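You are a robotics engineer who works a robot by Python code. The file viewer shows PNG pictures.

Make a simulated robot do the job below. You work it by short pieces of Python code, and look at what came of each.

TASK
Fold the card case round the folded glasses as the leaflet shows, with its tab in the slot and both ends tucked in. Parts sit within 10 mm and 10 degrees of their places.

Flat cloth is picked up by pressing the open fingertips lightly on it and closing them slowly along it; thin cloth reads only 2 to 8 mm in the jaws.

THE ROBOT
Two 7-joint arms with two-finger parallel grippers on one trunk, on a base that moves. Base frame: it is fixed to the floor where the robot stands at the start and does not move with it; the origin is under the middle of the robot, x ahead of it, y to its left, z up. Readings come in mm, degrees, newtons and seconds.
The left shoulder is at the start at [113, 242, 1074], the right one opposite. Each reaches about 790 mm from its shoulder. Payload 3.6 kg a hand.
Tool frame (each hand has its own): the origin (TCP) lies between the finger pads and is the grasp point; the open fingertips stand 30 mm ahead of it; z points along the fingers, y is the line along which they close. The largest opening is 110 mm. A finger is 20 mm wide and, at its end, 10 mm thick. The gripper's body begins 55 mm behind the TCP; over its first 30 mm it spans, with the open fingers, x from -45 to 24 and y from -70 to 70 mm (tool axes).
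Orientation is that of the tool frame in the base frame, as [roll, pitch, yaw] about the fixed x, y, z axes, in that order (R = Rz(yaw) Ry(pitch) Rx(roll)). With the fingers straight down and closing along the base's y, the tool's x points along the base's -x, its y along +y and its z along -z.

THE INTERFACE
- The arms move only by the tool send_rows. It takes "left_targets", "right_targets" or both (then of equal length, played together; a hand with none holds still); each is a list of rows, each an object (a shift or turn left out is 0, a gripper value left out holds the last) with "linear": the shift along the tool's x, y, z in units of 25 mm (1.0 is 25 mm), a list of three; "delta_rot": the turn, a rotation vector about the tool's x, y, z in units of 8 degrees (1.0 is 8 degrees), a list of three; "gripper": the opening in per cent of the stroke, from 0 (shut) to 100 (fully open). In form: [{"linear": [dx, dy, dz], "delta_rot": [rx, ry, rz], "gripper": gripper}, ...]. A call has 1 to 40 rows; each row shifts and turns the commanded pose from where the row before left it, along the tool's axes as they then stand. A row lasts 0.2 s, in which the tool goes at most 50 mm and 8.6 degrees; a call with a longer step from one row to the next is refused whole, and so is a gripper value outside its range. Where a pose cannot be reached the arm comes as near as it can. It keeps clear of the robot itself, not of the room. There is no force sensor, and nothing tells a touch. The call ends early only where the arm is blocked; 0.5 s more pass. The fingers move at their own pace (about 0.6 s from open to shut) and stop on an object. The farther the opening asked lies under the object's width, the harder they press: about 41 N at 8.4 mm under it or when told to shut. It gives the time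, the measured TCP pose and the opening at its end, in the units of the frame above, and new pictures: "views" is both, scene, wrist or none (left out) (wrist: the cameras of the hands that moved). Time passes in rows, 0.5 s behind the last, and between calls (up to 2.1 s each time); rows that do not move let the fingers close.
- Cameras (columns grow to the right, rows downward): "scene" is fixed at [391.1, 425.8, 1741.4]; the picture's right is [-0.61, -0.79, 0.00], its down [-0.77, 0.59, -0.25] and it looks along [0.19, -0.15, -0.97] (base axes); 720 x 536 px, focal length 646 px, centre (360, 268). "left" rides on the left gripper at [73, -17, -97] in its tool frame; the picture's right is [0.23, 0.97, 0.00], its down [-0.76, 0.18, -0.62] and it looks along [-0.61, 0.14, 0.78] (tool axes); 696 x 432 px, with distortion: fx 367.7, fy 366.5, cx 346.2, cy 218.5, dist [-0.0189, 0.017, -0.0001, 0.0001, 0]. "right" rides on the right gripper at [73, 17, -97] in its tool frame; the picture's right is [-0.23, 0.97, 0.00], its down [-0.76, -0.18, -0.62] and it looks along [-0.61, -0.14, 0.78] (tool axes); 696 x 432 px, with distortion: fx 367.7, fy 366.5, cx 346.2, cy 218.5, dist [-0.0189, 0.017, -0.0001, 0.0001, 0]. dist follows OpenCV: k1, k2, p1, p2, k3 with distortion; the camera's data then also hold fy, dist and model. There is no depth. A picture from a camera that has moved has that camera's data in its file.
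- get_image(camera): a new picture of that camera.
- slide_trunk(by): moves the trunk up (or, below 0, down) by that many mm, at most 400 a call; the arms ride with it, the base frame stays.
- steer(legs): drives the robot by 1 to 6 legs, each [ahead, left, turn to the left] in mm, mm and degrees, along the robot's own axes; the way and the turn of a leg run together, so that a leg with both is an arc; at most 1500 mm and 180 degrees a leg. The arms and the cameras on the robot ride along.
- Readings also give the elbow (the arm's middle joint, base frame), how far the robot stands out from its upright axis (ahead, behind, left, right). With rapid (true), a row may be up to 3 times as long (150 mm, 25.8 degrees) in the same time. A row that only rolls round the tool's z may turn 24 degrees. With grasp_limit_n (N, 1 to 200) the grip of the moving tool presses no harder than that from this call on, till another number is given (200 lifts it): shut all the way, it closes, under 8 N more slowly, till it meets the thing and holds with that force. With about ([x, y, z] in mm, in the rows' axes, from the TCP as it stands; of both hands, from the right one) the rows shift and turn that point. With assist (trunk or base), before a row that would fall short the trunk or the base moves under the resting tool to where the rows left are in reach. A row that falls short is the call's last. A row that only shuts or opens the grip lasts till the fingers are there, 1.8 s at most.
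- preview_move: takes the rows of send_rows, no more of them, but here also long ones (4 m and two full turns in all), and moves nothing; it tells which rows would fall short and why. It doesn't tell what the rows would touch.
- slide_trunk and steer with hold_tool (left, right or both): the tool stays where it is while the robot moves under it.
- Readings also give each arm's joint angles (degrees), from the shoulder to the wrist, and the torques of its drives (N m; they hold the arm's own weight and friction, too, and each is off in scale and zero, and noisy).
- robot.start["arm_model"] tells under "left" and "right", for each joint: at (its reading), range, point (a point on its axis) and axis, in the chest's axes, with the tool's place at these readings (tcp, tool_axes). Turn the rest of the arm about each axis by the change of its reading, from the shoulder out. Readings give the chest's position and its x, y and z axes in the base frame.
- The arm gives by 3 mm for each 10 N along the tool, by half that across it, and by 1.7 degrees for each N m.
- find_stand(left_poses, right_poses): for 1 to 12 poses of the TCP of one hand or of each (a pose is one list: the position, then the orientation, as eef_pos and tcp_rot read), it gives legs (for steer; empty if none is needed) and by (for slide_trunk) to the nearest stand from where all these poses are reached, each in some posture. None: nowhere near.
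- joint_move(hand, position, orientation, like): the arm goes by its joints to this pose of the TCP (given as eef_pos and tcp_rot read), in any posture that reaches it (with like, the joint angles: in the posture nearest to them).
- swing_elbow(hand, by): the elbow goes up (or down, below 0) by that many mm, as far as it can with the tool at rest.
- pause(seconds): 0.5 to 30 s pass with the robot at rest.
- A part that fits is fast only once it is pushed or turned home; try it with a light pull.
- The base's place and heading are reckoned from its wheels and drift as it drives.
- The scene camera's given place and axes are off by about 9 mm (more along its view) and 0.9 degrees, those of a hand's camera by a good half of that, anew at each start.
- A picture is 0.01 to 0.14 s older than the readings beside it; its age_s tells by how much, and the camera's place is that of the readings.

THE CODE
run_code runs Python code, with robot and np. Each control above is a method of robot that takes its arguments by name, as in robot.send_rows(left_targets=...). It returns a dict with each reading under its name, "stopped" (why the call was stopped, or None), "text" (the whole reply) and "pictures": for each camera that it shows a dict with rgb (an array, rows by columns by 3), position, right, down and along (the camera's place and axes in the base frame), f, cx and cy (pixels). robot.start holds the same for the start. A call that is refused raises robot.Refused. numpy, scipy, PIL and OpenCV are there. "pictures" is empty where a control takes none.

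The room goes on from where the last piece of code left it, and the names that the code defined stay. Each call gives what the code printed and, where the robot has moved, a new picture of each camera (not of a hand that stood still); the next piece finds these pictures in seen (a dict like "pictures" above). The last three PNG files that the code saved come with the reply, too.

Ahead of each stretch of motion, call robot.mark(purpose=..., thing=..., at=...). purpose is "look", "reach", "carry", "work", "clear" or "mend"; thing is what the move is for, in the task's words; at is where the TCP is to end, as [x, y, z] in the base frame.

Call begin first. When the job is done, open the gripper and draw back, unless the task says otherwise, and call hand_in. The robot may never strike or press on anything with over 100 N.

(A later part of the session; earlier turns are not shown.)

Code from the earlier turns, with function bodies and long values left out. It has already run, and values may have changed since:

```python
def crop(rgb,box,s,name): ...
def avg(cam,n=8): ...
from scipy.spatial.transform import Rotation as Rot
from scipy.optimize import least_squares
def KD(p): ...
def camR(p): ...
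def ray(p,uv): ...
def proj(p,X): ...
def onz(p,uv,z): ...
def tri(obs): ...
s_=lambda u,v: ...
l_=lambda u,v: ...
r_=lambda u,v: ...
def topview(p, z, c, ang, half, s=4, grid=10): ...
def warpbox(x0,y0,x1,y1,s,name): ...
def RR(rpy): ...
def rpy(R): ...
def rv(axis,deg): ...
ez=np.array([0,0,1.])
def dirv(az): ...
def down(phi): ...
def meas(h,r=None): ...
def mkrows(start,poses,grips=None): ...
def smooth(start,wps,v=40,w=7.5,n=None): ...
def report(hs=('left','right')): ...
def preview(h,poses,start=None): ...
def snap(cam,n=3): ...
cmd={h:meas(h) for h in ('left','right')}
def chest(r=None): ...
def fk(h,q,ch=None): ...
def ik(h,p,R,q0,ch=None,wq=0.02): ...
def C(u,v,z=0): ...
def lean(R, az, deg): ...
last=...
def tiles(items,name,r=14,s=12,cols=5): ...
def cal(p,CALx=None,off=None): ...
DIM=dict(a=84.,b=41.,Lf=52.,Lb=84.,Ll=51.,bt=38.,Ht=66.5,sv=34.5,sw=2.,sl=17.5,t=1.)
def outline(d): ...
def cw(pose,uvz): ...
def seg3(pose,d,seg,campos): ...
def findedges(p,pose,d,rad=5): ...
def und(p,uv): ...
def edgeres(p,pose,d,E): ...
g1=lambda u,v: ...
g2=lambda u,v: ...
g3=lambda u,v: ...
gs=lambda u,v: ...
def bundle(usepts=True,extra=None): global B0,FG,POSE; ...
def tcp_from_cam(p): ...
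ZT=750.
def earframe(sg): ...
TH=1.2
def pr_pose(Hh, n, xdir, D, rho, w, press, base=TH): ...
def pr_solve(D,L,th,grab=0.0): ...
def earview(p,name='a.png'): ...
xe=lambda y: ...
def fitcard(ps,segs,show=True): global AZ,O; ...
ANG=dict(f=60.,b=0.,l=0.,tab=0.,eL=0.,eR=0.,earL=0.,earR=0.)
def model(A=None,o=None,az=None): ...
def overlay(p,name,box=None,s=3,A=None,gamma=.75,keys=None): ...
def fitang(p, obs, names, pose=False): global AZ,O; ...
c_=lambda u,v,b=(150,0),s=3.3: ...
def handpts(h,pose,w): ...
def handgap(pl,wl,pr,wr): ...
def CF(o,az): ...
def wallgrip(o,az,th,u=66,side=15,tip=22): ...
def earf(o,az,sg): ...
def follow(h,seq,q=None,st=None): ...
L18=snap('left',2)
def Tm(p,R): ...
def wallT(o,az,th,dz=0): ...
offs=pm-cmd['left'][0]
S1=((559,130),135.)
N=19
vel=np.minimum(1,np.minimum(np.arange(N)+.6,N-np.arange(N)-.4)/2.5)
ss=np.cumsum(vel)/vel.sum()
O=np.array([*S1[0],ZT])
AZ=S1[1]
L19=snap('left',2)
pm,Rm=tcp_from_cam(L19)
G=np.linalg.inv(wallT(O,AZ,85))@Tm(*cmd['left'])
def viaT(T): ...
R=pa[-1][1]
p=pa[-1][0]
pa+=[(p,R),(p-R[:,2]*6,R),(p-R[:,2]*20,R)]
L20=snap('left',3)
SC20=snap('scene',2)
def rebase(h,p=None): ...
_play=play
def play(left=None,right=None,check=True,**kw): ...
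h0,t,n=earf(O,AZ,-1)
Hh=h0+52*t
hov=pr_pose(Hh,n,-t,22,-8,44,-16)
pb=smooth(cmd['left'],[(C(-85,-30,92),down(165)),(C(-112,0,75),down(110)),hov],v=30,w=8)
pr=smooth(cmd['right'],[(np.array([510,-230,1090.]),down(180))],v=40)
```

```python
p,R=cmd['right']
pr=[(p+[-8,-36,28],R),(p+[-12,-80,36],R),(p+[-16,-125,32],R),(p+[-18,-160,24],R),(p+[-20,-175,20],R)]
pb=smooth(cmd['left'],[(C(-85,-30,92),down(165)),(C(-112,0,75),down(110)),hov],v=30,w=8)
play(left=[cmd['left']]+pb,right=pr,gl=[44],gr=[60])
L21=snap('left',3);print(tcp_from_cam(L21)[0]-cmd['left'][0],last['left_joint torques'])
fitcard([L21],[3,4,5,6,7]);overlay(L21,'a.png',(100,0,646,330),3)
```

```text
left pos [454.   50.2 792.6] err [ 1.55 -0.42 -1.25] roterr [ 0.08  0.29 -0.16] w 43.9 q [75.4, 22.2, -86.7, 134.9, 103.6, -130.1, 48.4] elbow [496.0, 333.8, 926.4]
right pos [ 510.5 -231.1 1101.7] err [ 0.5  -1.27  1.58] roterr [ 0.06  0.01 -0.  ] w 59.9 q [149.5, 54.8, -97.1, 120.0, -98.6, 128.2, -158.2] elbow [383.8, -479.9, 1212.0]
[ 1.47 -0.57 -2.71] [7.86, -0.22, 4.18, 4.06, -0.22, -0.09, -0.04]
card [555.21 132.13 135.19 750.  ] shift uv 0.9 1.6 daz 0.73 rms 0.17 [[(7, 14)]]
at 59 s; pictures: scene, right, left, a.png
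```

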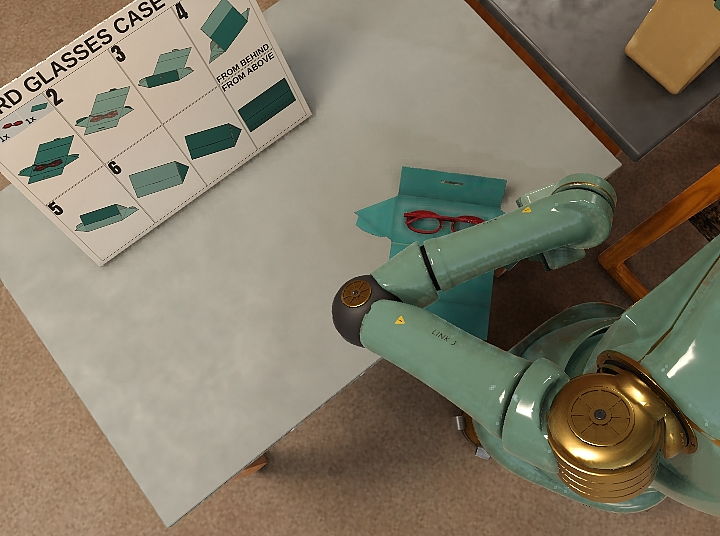

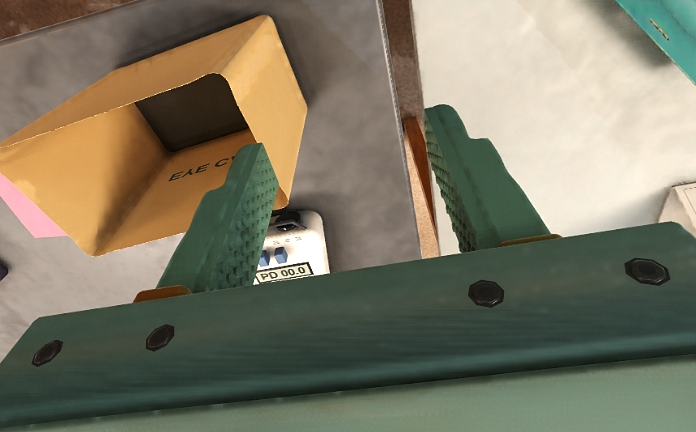

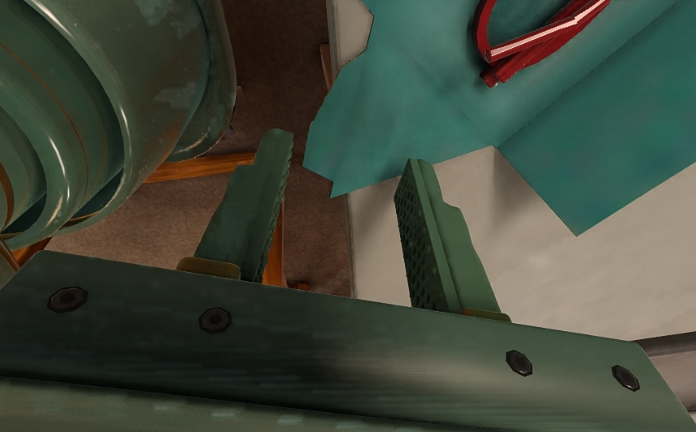

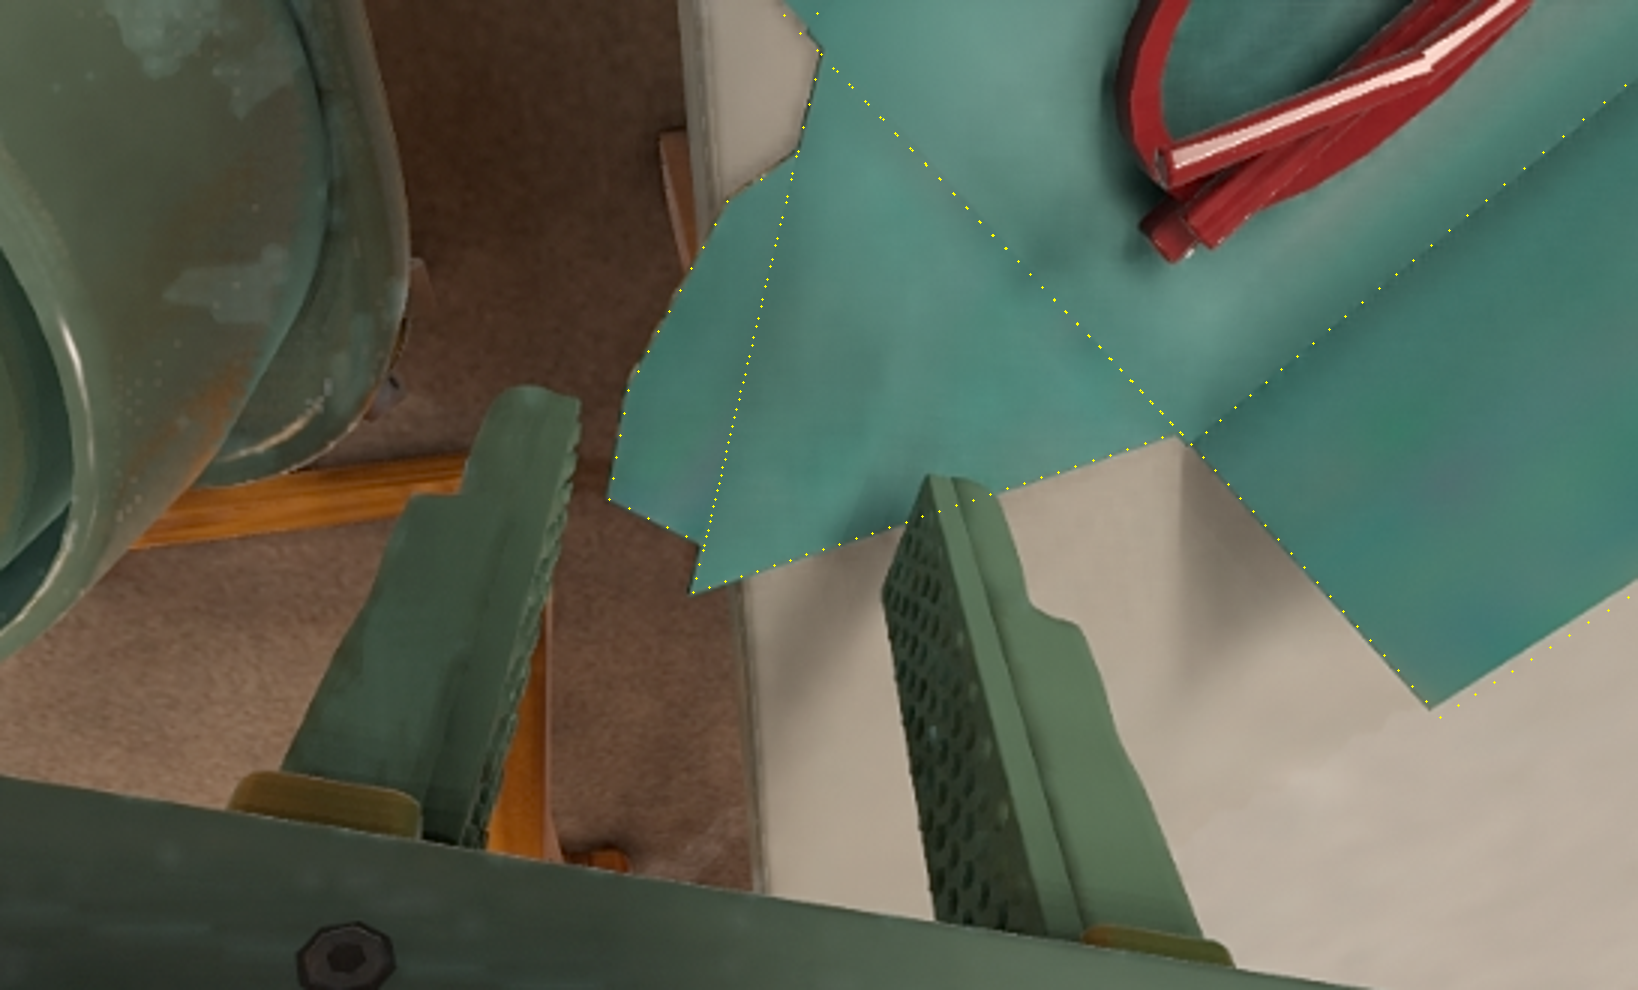

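```python
def sync(h,p):
    a,R=tcp_from_cam(p);b,_=meas(h);cmd[h]=((a+b)/2,cmd[h][1])
DIM.update(bt=38.,Ht=65.3)
sync('left',L21)
h0,t,n=earf(O,AZ,-1);Hh=h0+50.5*t;D=22;L=15;xd=-t
for th in (0,20,40,60,75,90,105,115):print(th,pr_solve(D,L,th,5))
def pinchroll(h,Hh,n,xd,D,L,ths,grab,wend,press=4.5,N=6,gap=5):
    r0,w0=pr_solve(D,L,0,grab)
    a=pr_pose(Hh,n,xd,D,r0,w0+gap,-5);b=pr_pose(Hh,n,xd,D,r0,w0+gap,-.5);c=pr_pose(Hh,n,xd,D,r0,w0+gap,press);c2=pr_pose(Hh,n,xd,D,r0,w0,press)
    pa=[a,b,c,c,c2,c2,c2,c2]+[pr_pose(Hh,n,xd,D,*pr_solve(D,L,th,grab),press) for th in ths]
    g=[None]*4+[wend]
    return play(**{h:pa,'g'+h[0]:g},grasp_limit_n=N)
robot.mark(purpose='work',thing='left ear of the card case',at=pr_pose(Hh,n,xd,D,*pr_solve(D,L,100,5),0)[0].tolist())
pinchroll('left',Hh,n,xd,D,L,(5,14,28,44,60,76,90,100,105),5,21.5)
L22=snap('left',3);print(tcp_from_cam(L22)[0]-cmd['left'][0],last['left_joint torques'])
overlay(L22,'a.png',(220,0,520,260),5,A=dict(earL=105))
```

```text
0 [-9.62 36.68]
20 [-1.63 36.17]
40 [ 4.93 34.46]
60 [10.57 31.6 ]
75 [14.13 28.78]
90 [16.87 25.47]
105 [18.39 21.77]
115 [18.45 19.16]
left pos [474.4  45.  785.6] err [-3.6  -1.06  4.57] roterr [ 0.1  -0.02 -0.19] w 22.4 q [78.3, 18.8, -82.9, 112.2, 129.4, -127.6, 33.7] elbow [505.8, 315.4, 944.2]
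[-2.2   1.38  5.61] [8.5, -0.58, 3.57, 1.69, -0.53, -0.22, -0.08]
at 62 s; pictures: scene, left, a.png
```

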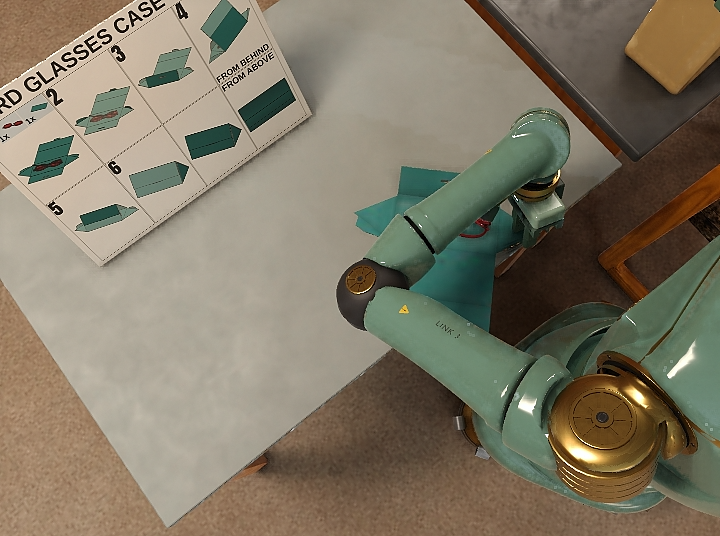

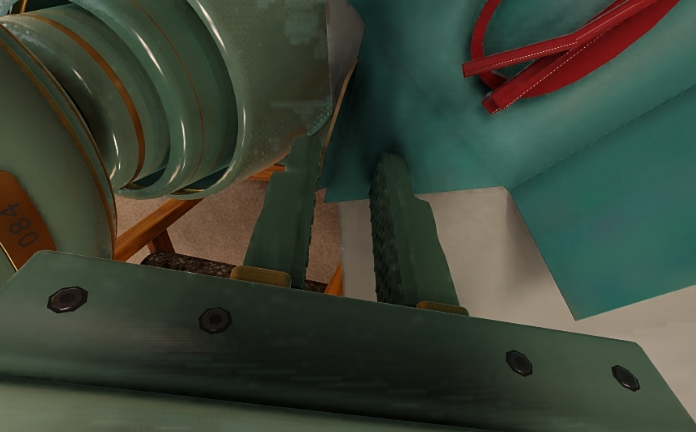

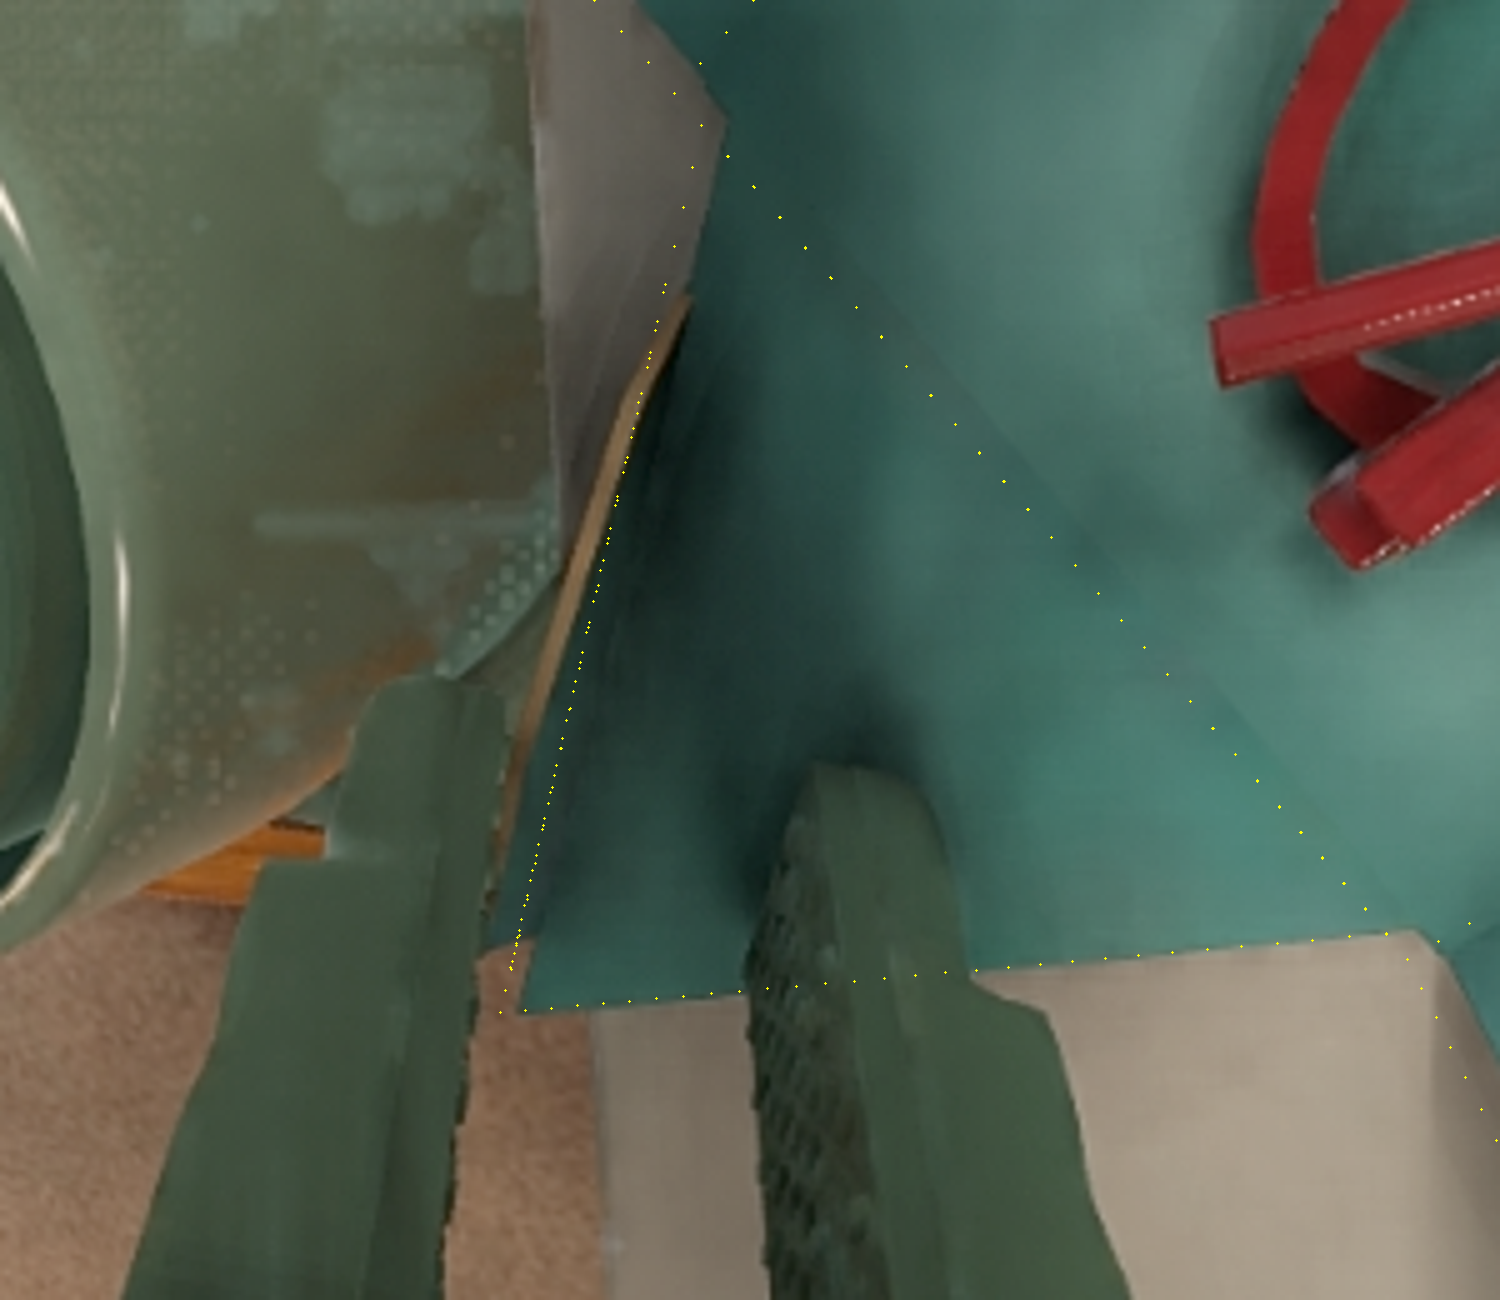

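```python
c5=lambda u,v:c_(u,v,(220,0),5)
ANG['earL']=95.
fitang(L22,[(L22,'triL',2,c5(726,122)),(L22,'triL',1,c5(517,1015)),(L22,'triL',0,c5(1418,932)),(L22,'earL',1,c5(632,398)),(L22,'earL',2,c5(520,742))],['earL'],pose=True)
r_now,w_now=pr_solve(D,L,105,5)
pa=[pr_pose(Hh,n,xd,D,r,w,4.5) for r,w in((17,25),(14,31),(12,35),(12,35))]
play(left=pa,gl=[27,32,36],grasp_limit_n=30)
L23=snap('left',3);print(tcp_from_cam(L23)[0]-cmd['left'][0],last['left_joint torques'])
overlay(L23,'a.png',(220,0,520,260),5,A=dict(earL=45))
```

```text
{'earL': 85.2} pose [557.28 132.72 750.  ] 135.14 res [ 1.1 -1.3  0.6 -1.1 -0.4 -0.4 -0.  -0.6 -1.5  3.8  0.1  0.  -0. ]
left pos [467.7  48.2 785.8] err [-0.4  -0.47  4.54] roterr [-0.17 -0.26 -0.09] w 35.8 q [77.1, 20.7, -82.9, 119.4, 122.0, -126.5, 36.9] elbow [500.4, 324.9, 937.1]
[-1.13  0.05  5.24] [7.37, -0.87, 2.55, 2.77, 0.34, 0.19, -0.03]
at 63 s; pictures: scene, left, a.png
```

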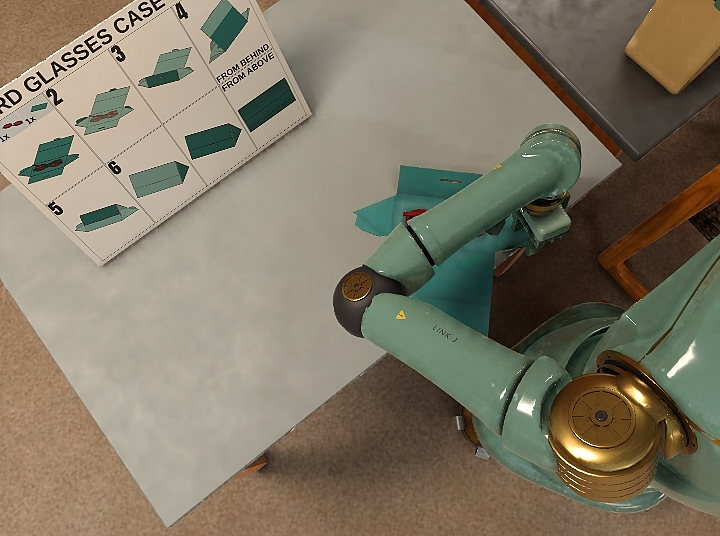

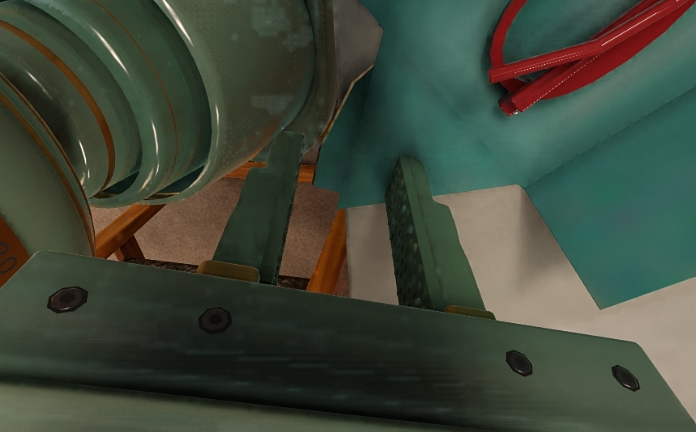

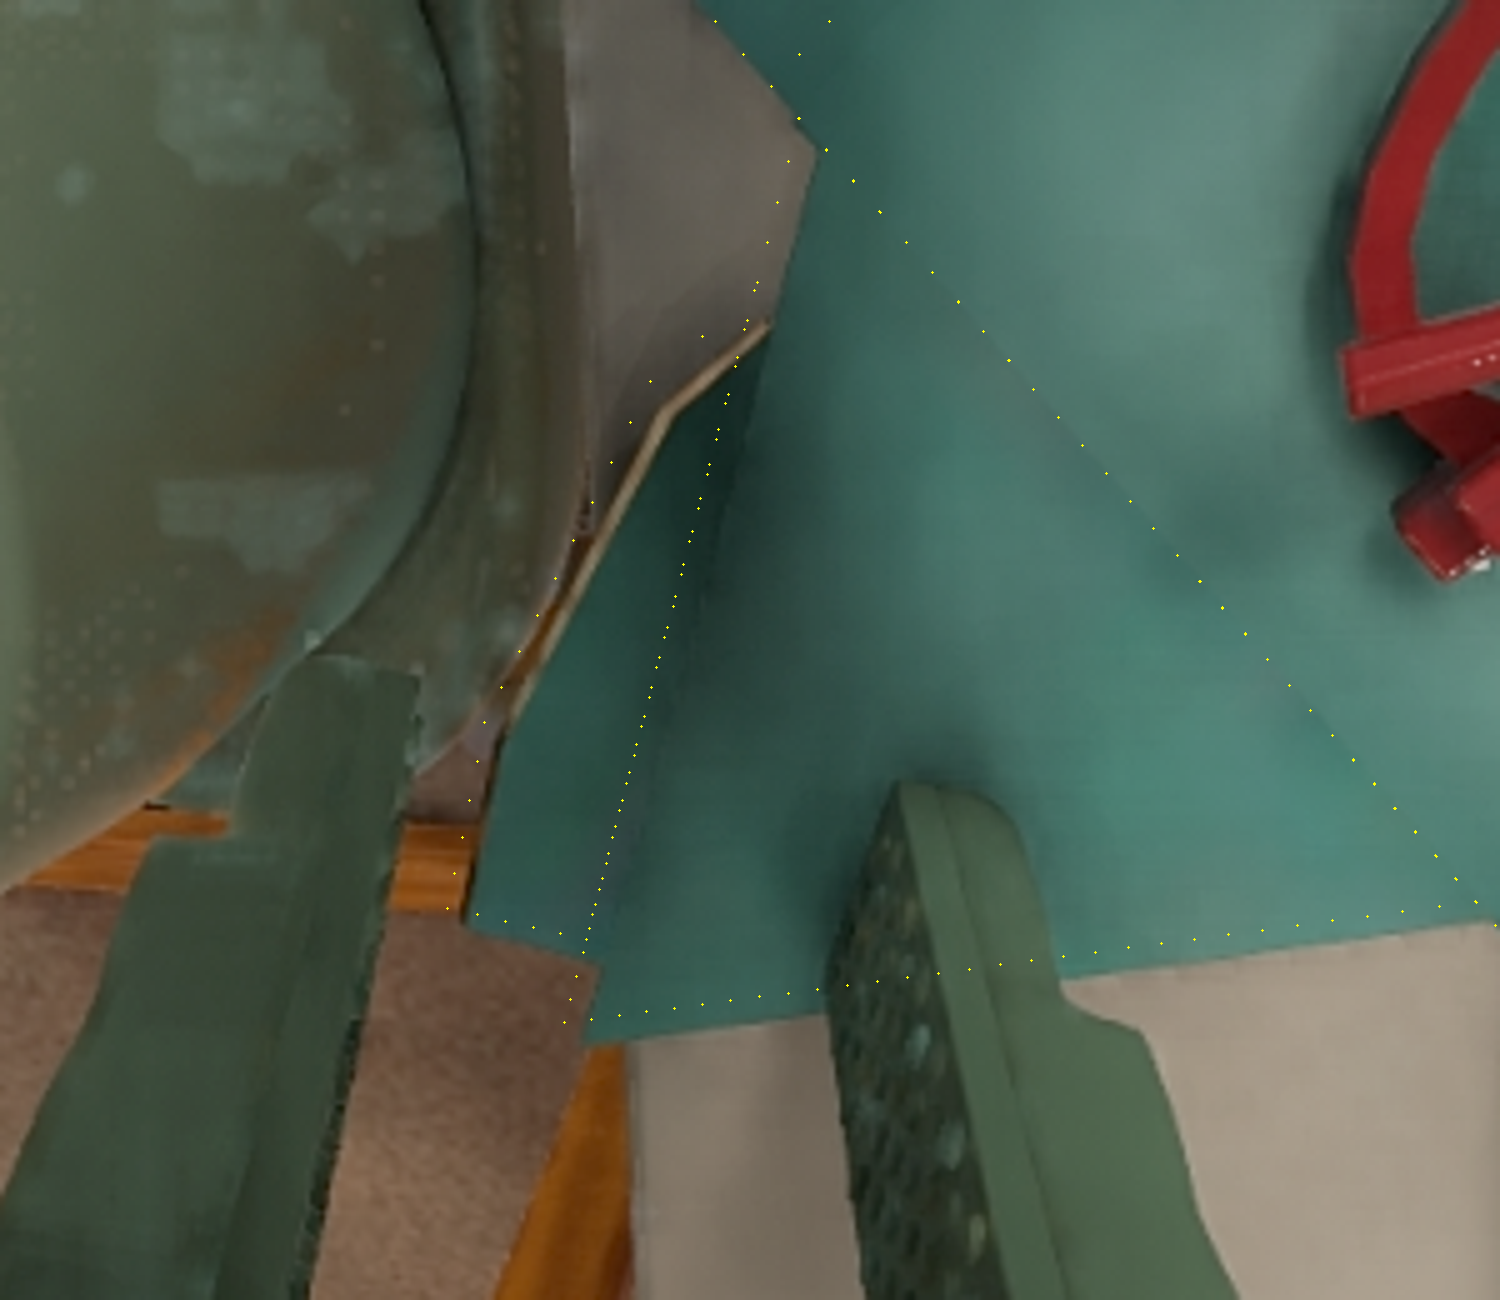

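```python
ANG['earL']=45.
fitang(L23,[(L23,'triL',2,c5(817,152)),(L23,'triL',1,c5(583,1046)),(L23,'earL',0,c5(770,322)),(L23,'earL',4,c5(600,968)),(L23,'earL',1,c5(665,412)),(L23,'earL',2,c5(507,730)),(L23,'earL',3,c5(465,922))],['earL'],pose=True)
overlay(L23,'a.png',(220,0,520,260),5)
```

```text
{'earL': 39.4} pose [558.35 131.28 750.  ] 135.5 res [ 0.2  0.1  0.3 -0.4  0.7 -0.1  1.2 -1.2  0.1 -0.6 -1.8  2.  -0.7  0.1  0.  -0.   0. ]
at 63 s; pictures: a.png
```

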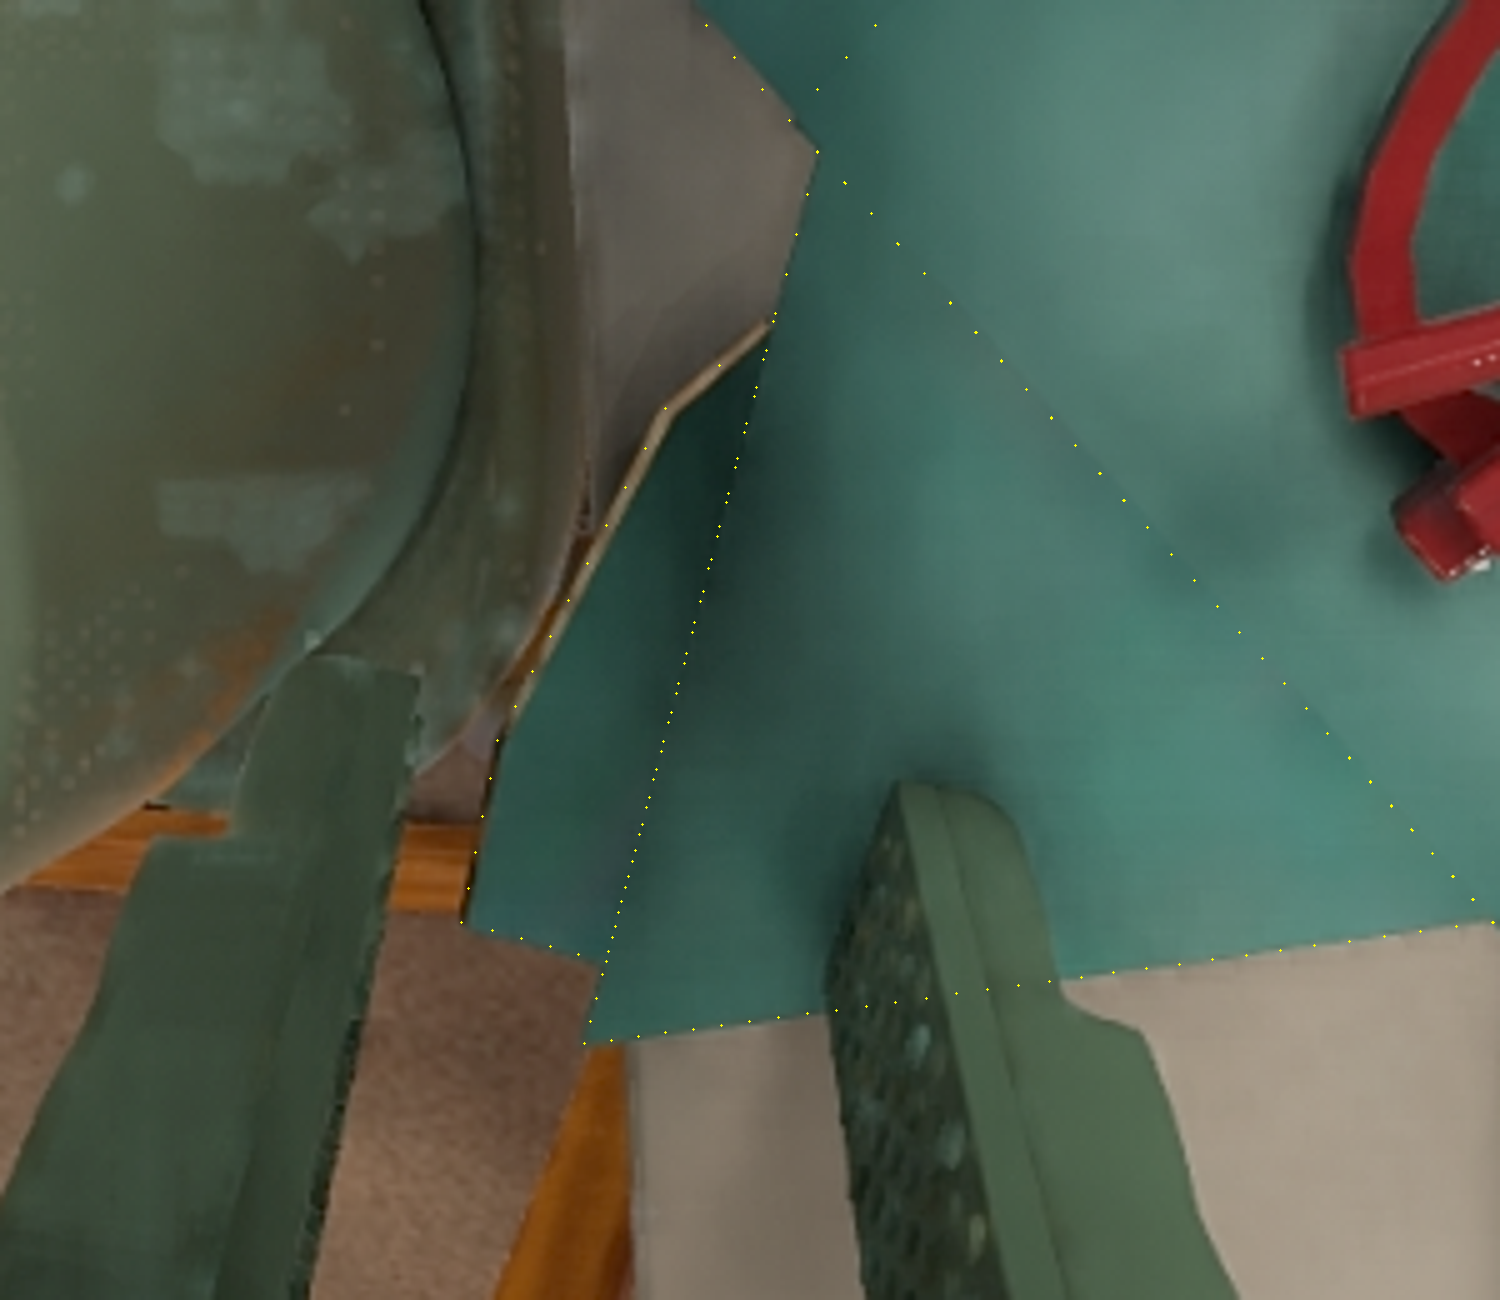

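```python
def pr_tip(D,E):
    def f(x):
        r=np.radians(x[0]);y=np.array([np.cos(r),np.sin(r)]);up=np.array([-np.sin(r),np.cos(r)])
        Pi=np.array([-D-7.3-2.5*r,TH+2.5])+7.3*y-2.5*up if r>0 else np.array([-D,TH])
        return Pi+x[1]*y-E
    return least_squares(f,[5,20]).x
def facept(r,th): t=np.radians(th);return np.array([r*np.cos(t)+.6*np.sin(t),.6+r*np.sin(t)-.6*np.cos(t)])
def tipsinfo(p,Hh,n):
    a,R=tcp_from_cam(p);return [np.array([(x-Hh)@n,x[2]-ZT]).round(2) for x in (a+R@np.array([0,s*p['w']/2,30]) for s in(-1,1))]
h0,t,n=earf(O,AZ,-1);Hh2=h0+50.5*t;print(tipsinfo(L23,Hh2,n),tipsinfo(L22,Hh2,n),(Hh2-Hh)@n)
Pi=max(tipsinfo(L23,Hh2,n),key=lambda x:-x[0]);r=np.radians(12);Dn=-(Pi[0]+7.3+2.5*r-7.3*np.cos(r)-2.5*np.sin(r));print('D',Dn)
seq=[pr_solve(Dn,15,th,4) for th in (40,65,88)]+[pr_tip(Dn,facept(11.3,th)) for th in (108,126,140)]
print(np.array(seq))
```

```text
[array([17.33, 10.82]), array([-17.7 ,   3.45])] [array([ 4.96, 11.79]), array([-16.27,   4.64])] -3.816064576856445
D 17.53665793680288
[[ 7.04 30.19]
 [15.02 26.62]
 [20.91 22.04]
 [24.72 16.86]
 [24.84 13.32]
 [22.67 10.68]]
at 63 s; pictures: none, as the robot has not moved
```

```python
Hh=Hh2-.6*n;D=Dn
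pa=[pr_pose(Hh,n,xd,D,r,w,4.5) for r,w in [(8,33)]+[tuple(x) for x in seq]];pa+=[pa[-1]]
play(left=pa,gl=[None,30,26.5,22,17,13.8,10.5],grasp_limit_n=12)
L24=snap('left',3);print(tcp_from_cam(L24)[0]-cmd['left'][0],last['left_joint torques'],tipsinfo(L24,Hh2,n))
overlay(L24,'a.png',(220,0,520,260),5,A=dict(earL=140))
```

```text
left pos [482.9  42.5 784.4] err [-2.43 -1.33  4.95] roterr [ 0.02  0.23 -0.01] w 11.7 q [79.1, 17.7, -83.3, 106.9, 133.7, -127.8, 30.6] elbow [512.5, 309.1, 944.4]
[-2.39 -0.01  5.21] [8.05, 0.31, 3.29, 1.5, -0.77, -0.34, -0.05] [array([-5.99,  9.3 ]), array([-16.77,   4.74])]
at 65 s; pictures: scene, left, a.png
```

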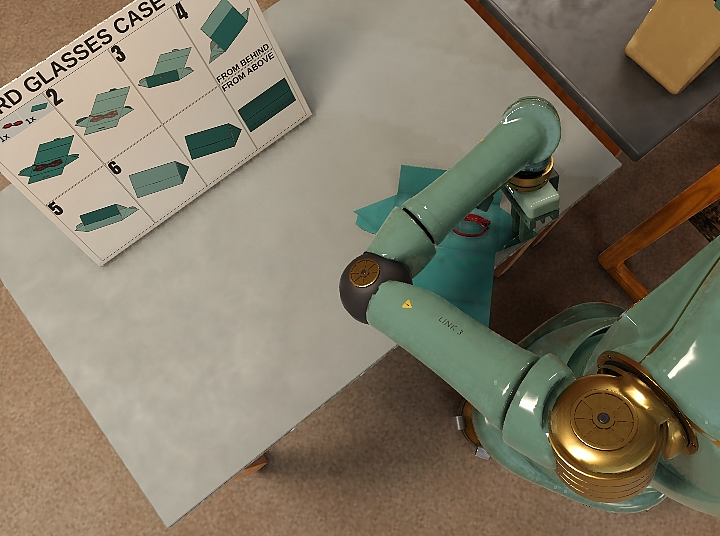

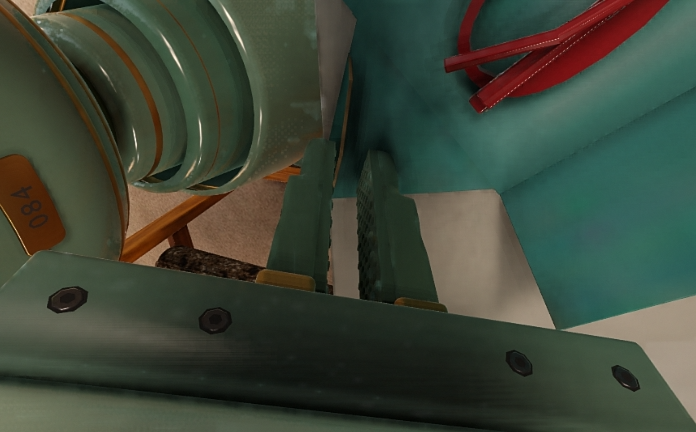

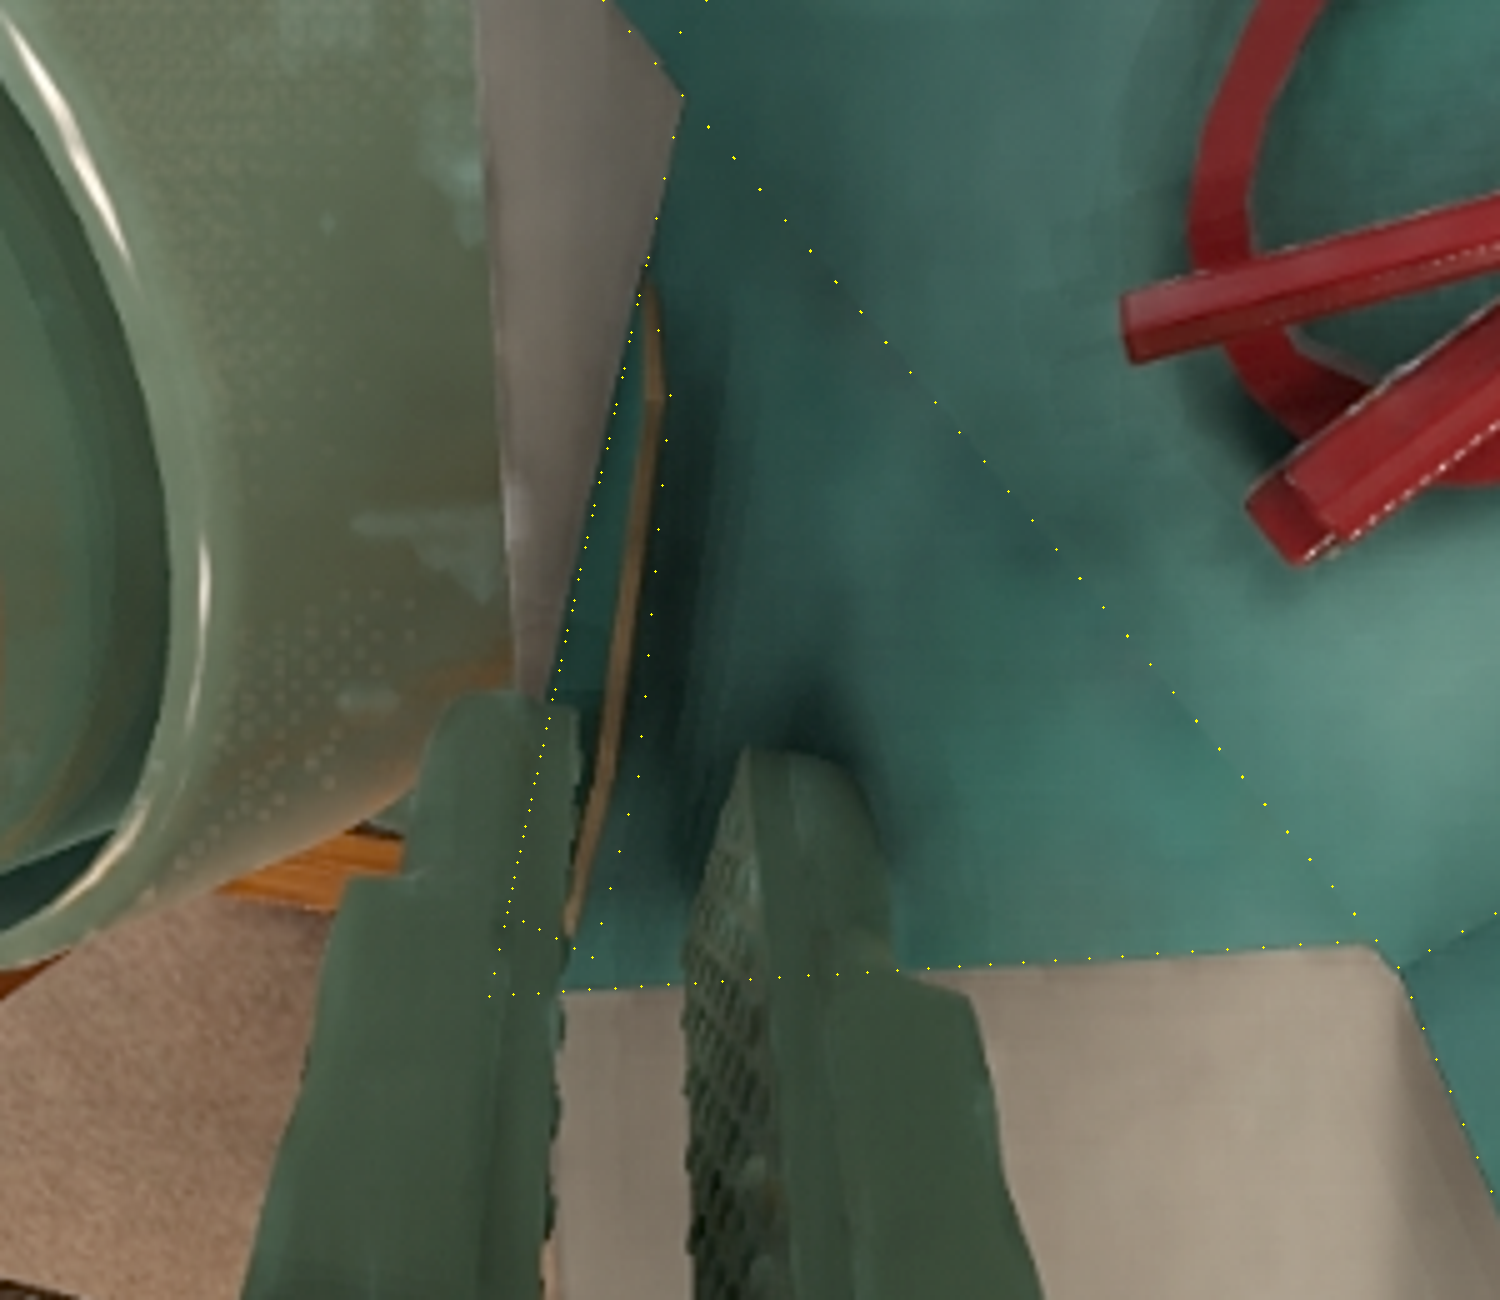

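```python
ANG['earL']=128.
fitang(L24,[(L24,'triL',2,c5(684,96)),(L24,'triL',0,c5(1372,946)),(L24,'earL',0,c5(648,272)),(L24,'earL',1,c5(655,398)),(L24,'earL',2,c5(603,790))],['earL'],pose=True)
pa=[pr_pose(Hh,n,xd,D,r,w,4.5) for r,w in((22,15),(19,21),(15,27),(13,29),(13,29))]
play(left=pa,gl=[17,23,29],grasp_limit_n=30)
L25=snap('left',3);print(tcp_from_cam(L25)[0]-cmd['left'][0],last['left_joint torques'])
overlay(L25,'a.png',(220,0,520,260),5,A=dict(earL=70))
```

```text
{'earL': 129.2} pose [558.59 130.61 750.  ] 135.29 res [ 0.1  1.2  0.3  0.2 -0.1 -0.1 -0.2  0.3  0.2 -2.   0.  -0.  -0. ]
left pos [472.4  46.2 784.2] err [ 1.02 -1.24  3.3 ] roterr [-0.19 -0.47 -0.19] w 29.2 q [77.7, 20.2, -83.3, 117.7, 122.6, -125.8, 35.6] elbow [502.0, 323.1, 936.4]
[ 0.34 -1.34  6.16] [7.14, 0.21, 2.16, 3.19, 0.38, 0.12, -0.04]
at 66 s; pictures: scene, left, a.png
```

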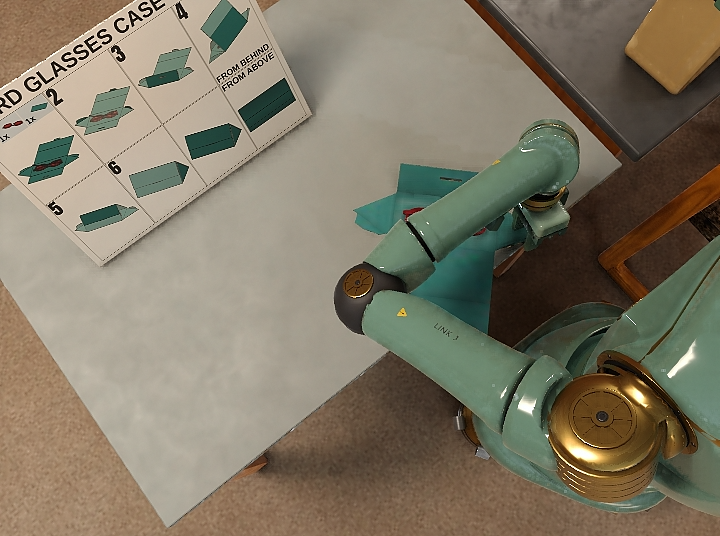

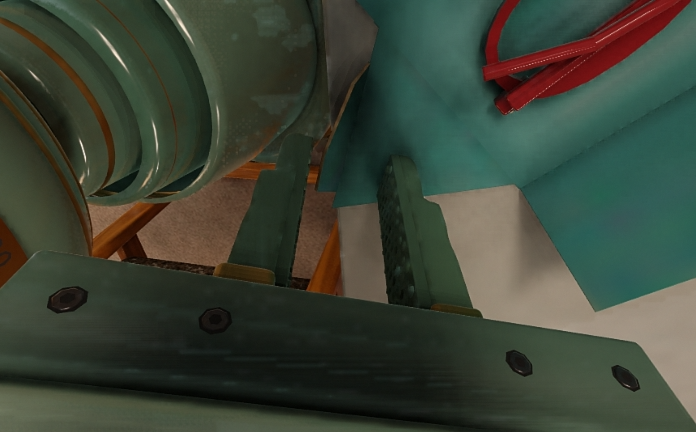

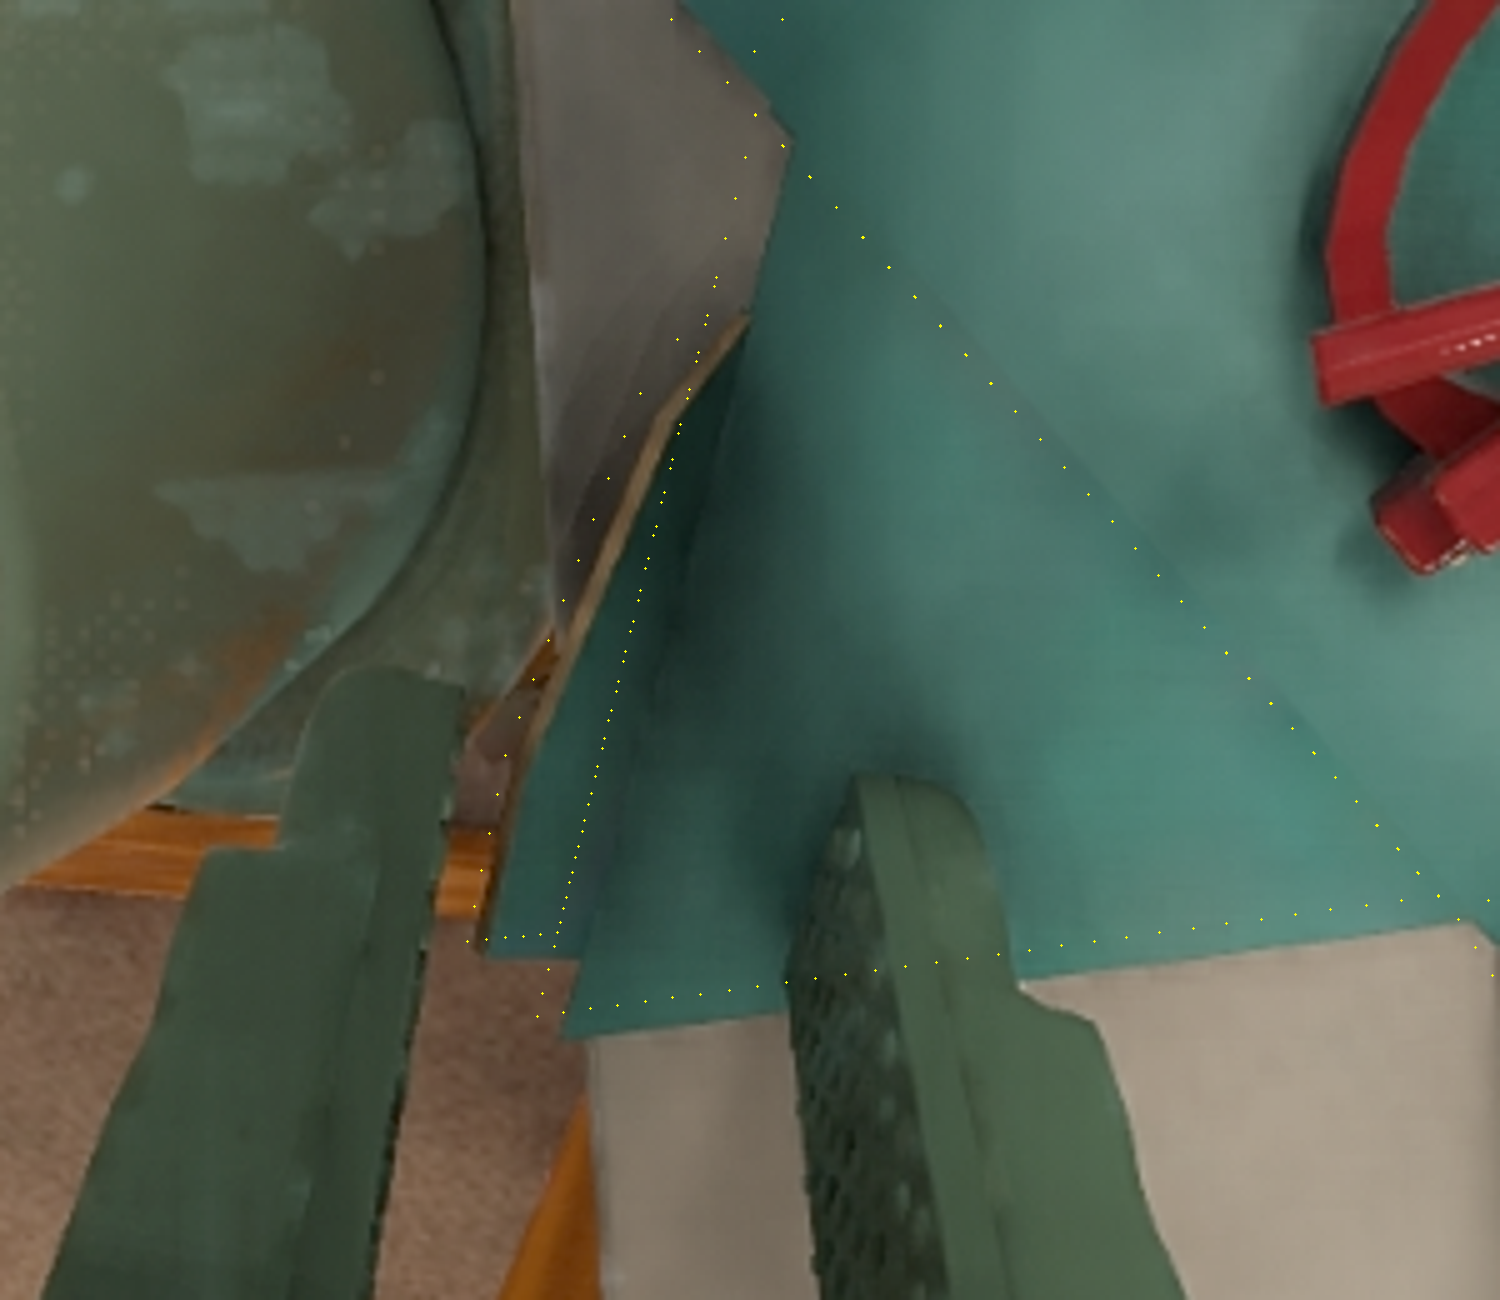

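```python
ANG['earL']=60.
fitang(L25,[(L25,'triL',2,c5(794,141)),(L25,'triL',1,c5(562,1037)),(L25,'triL',0,c5(1472,922)),(L25,'earL',0,c5(747,315)),(L25,'earL',4,c5(580,960)),(L25,'earL',1,c5(665,420)),(L25,'earL',2,c5(528,760)),(L25,'earL',3,c5(484,953))],['earL'],pose=True)
crop(L20['rgb'],(640,110,696,185),14,'a.png');crop(L19['rgb'],(610,240,690,305),14,'b.png')
```

```text
{'earL': 63.7} pose [561.16 128.75 750.  ] 135.23 res [-0.1  0.8  0.5 -0.4 -1.1 -0.6  0.6 -0.3  1.1 -1.5  0.5 -0.8 -1.1  1.9 -0.2  0.   0.1 -0.1 -0. ]
at 66 s; pictures: a.png, b.png
```

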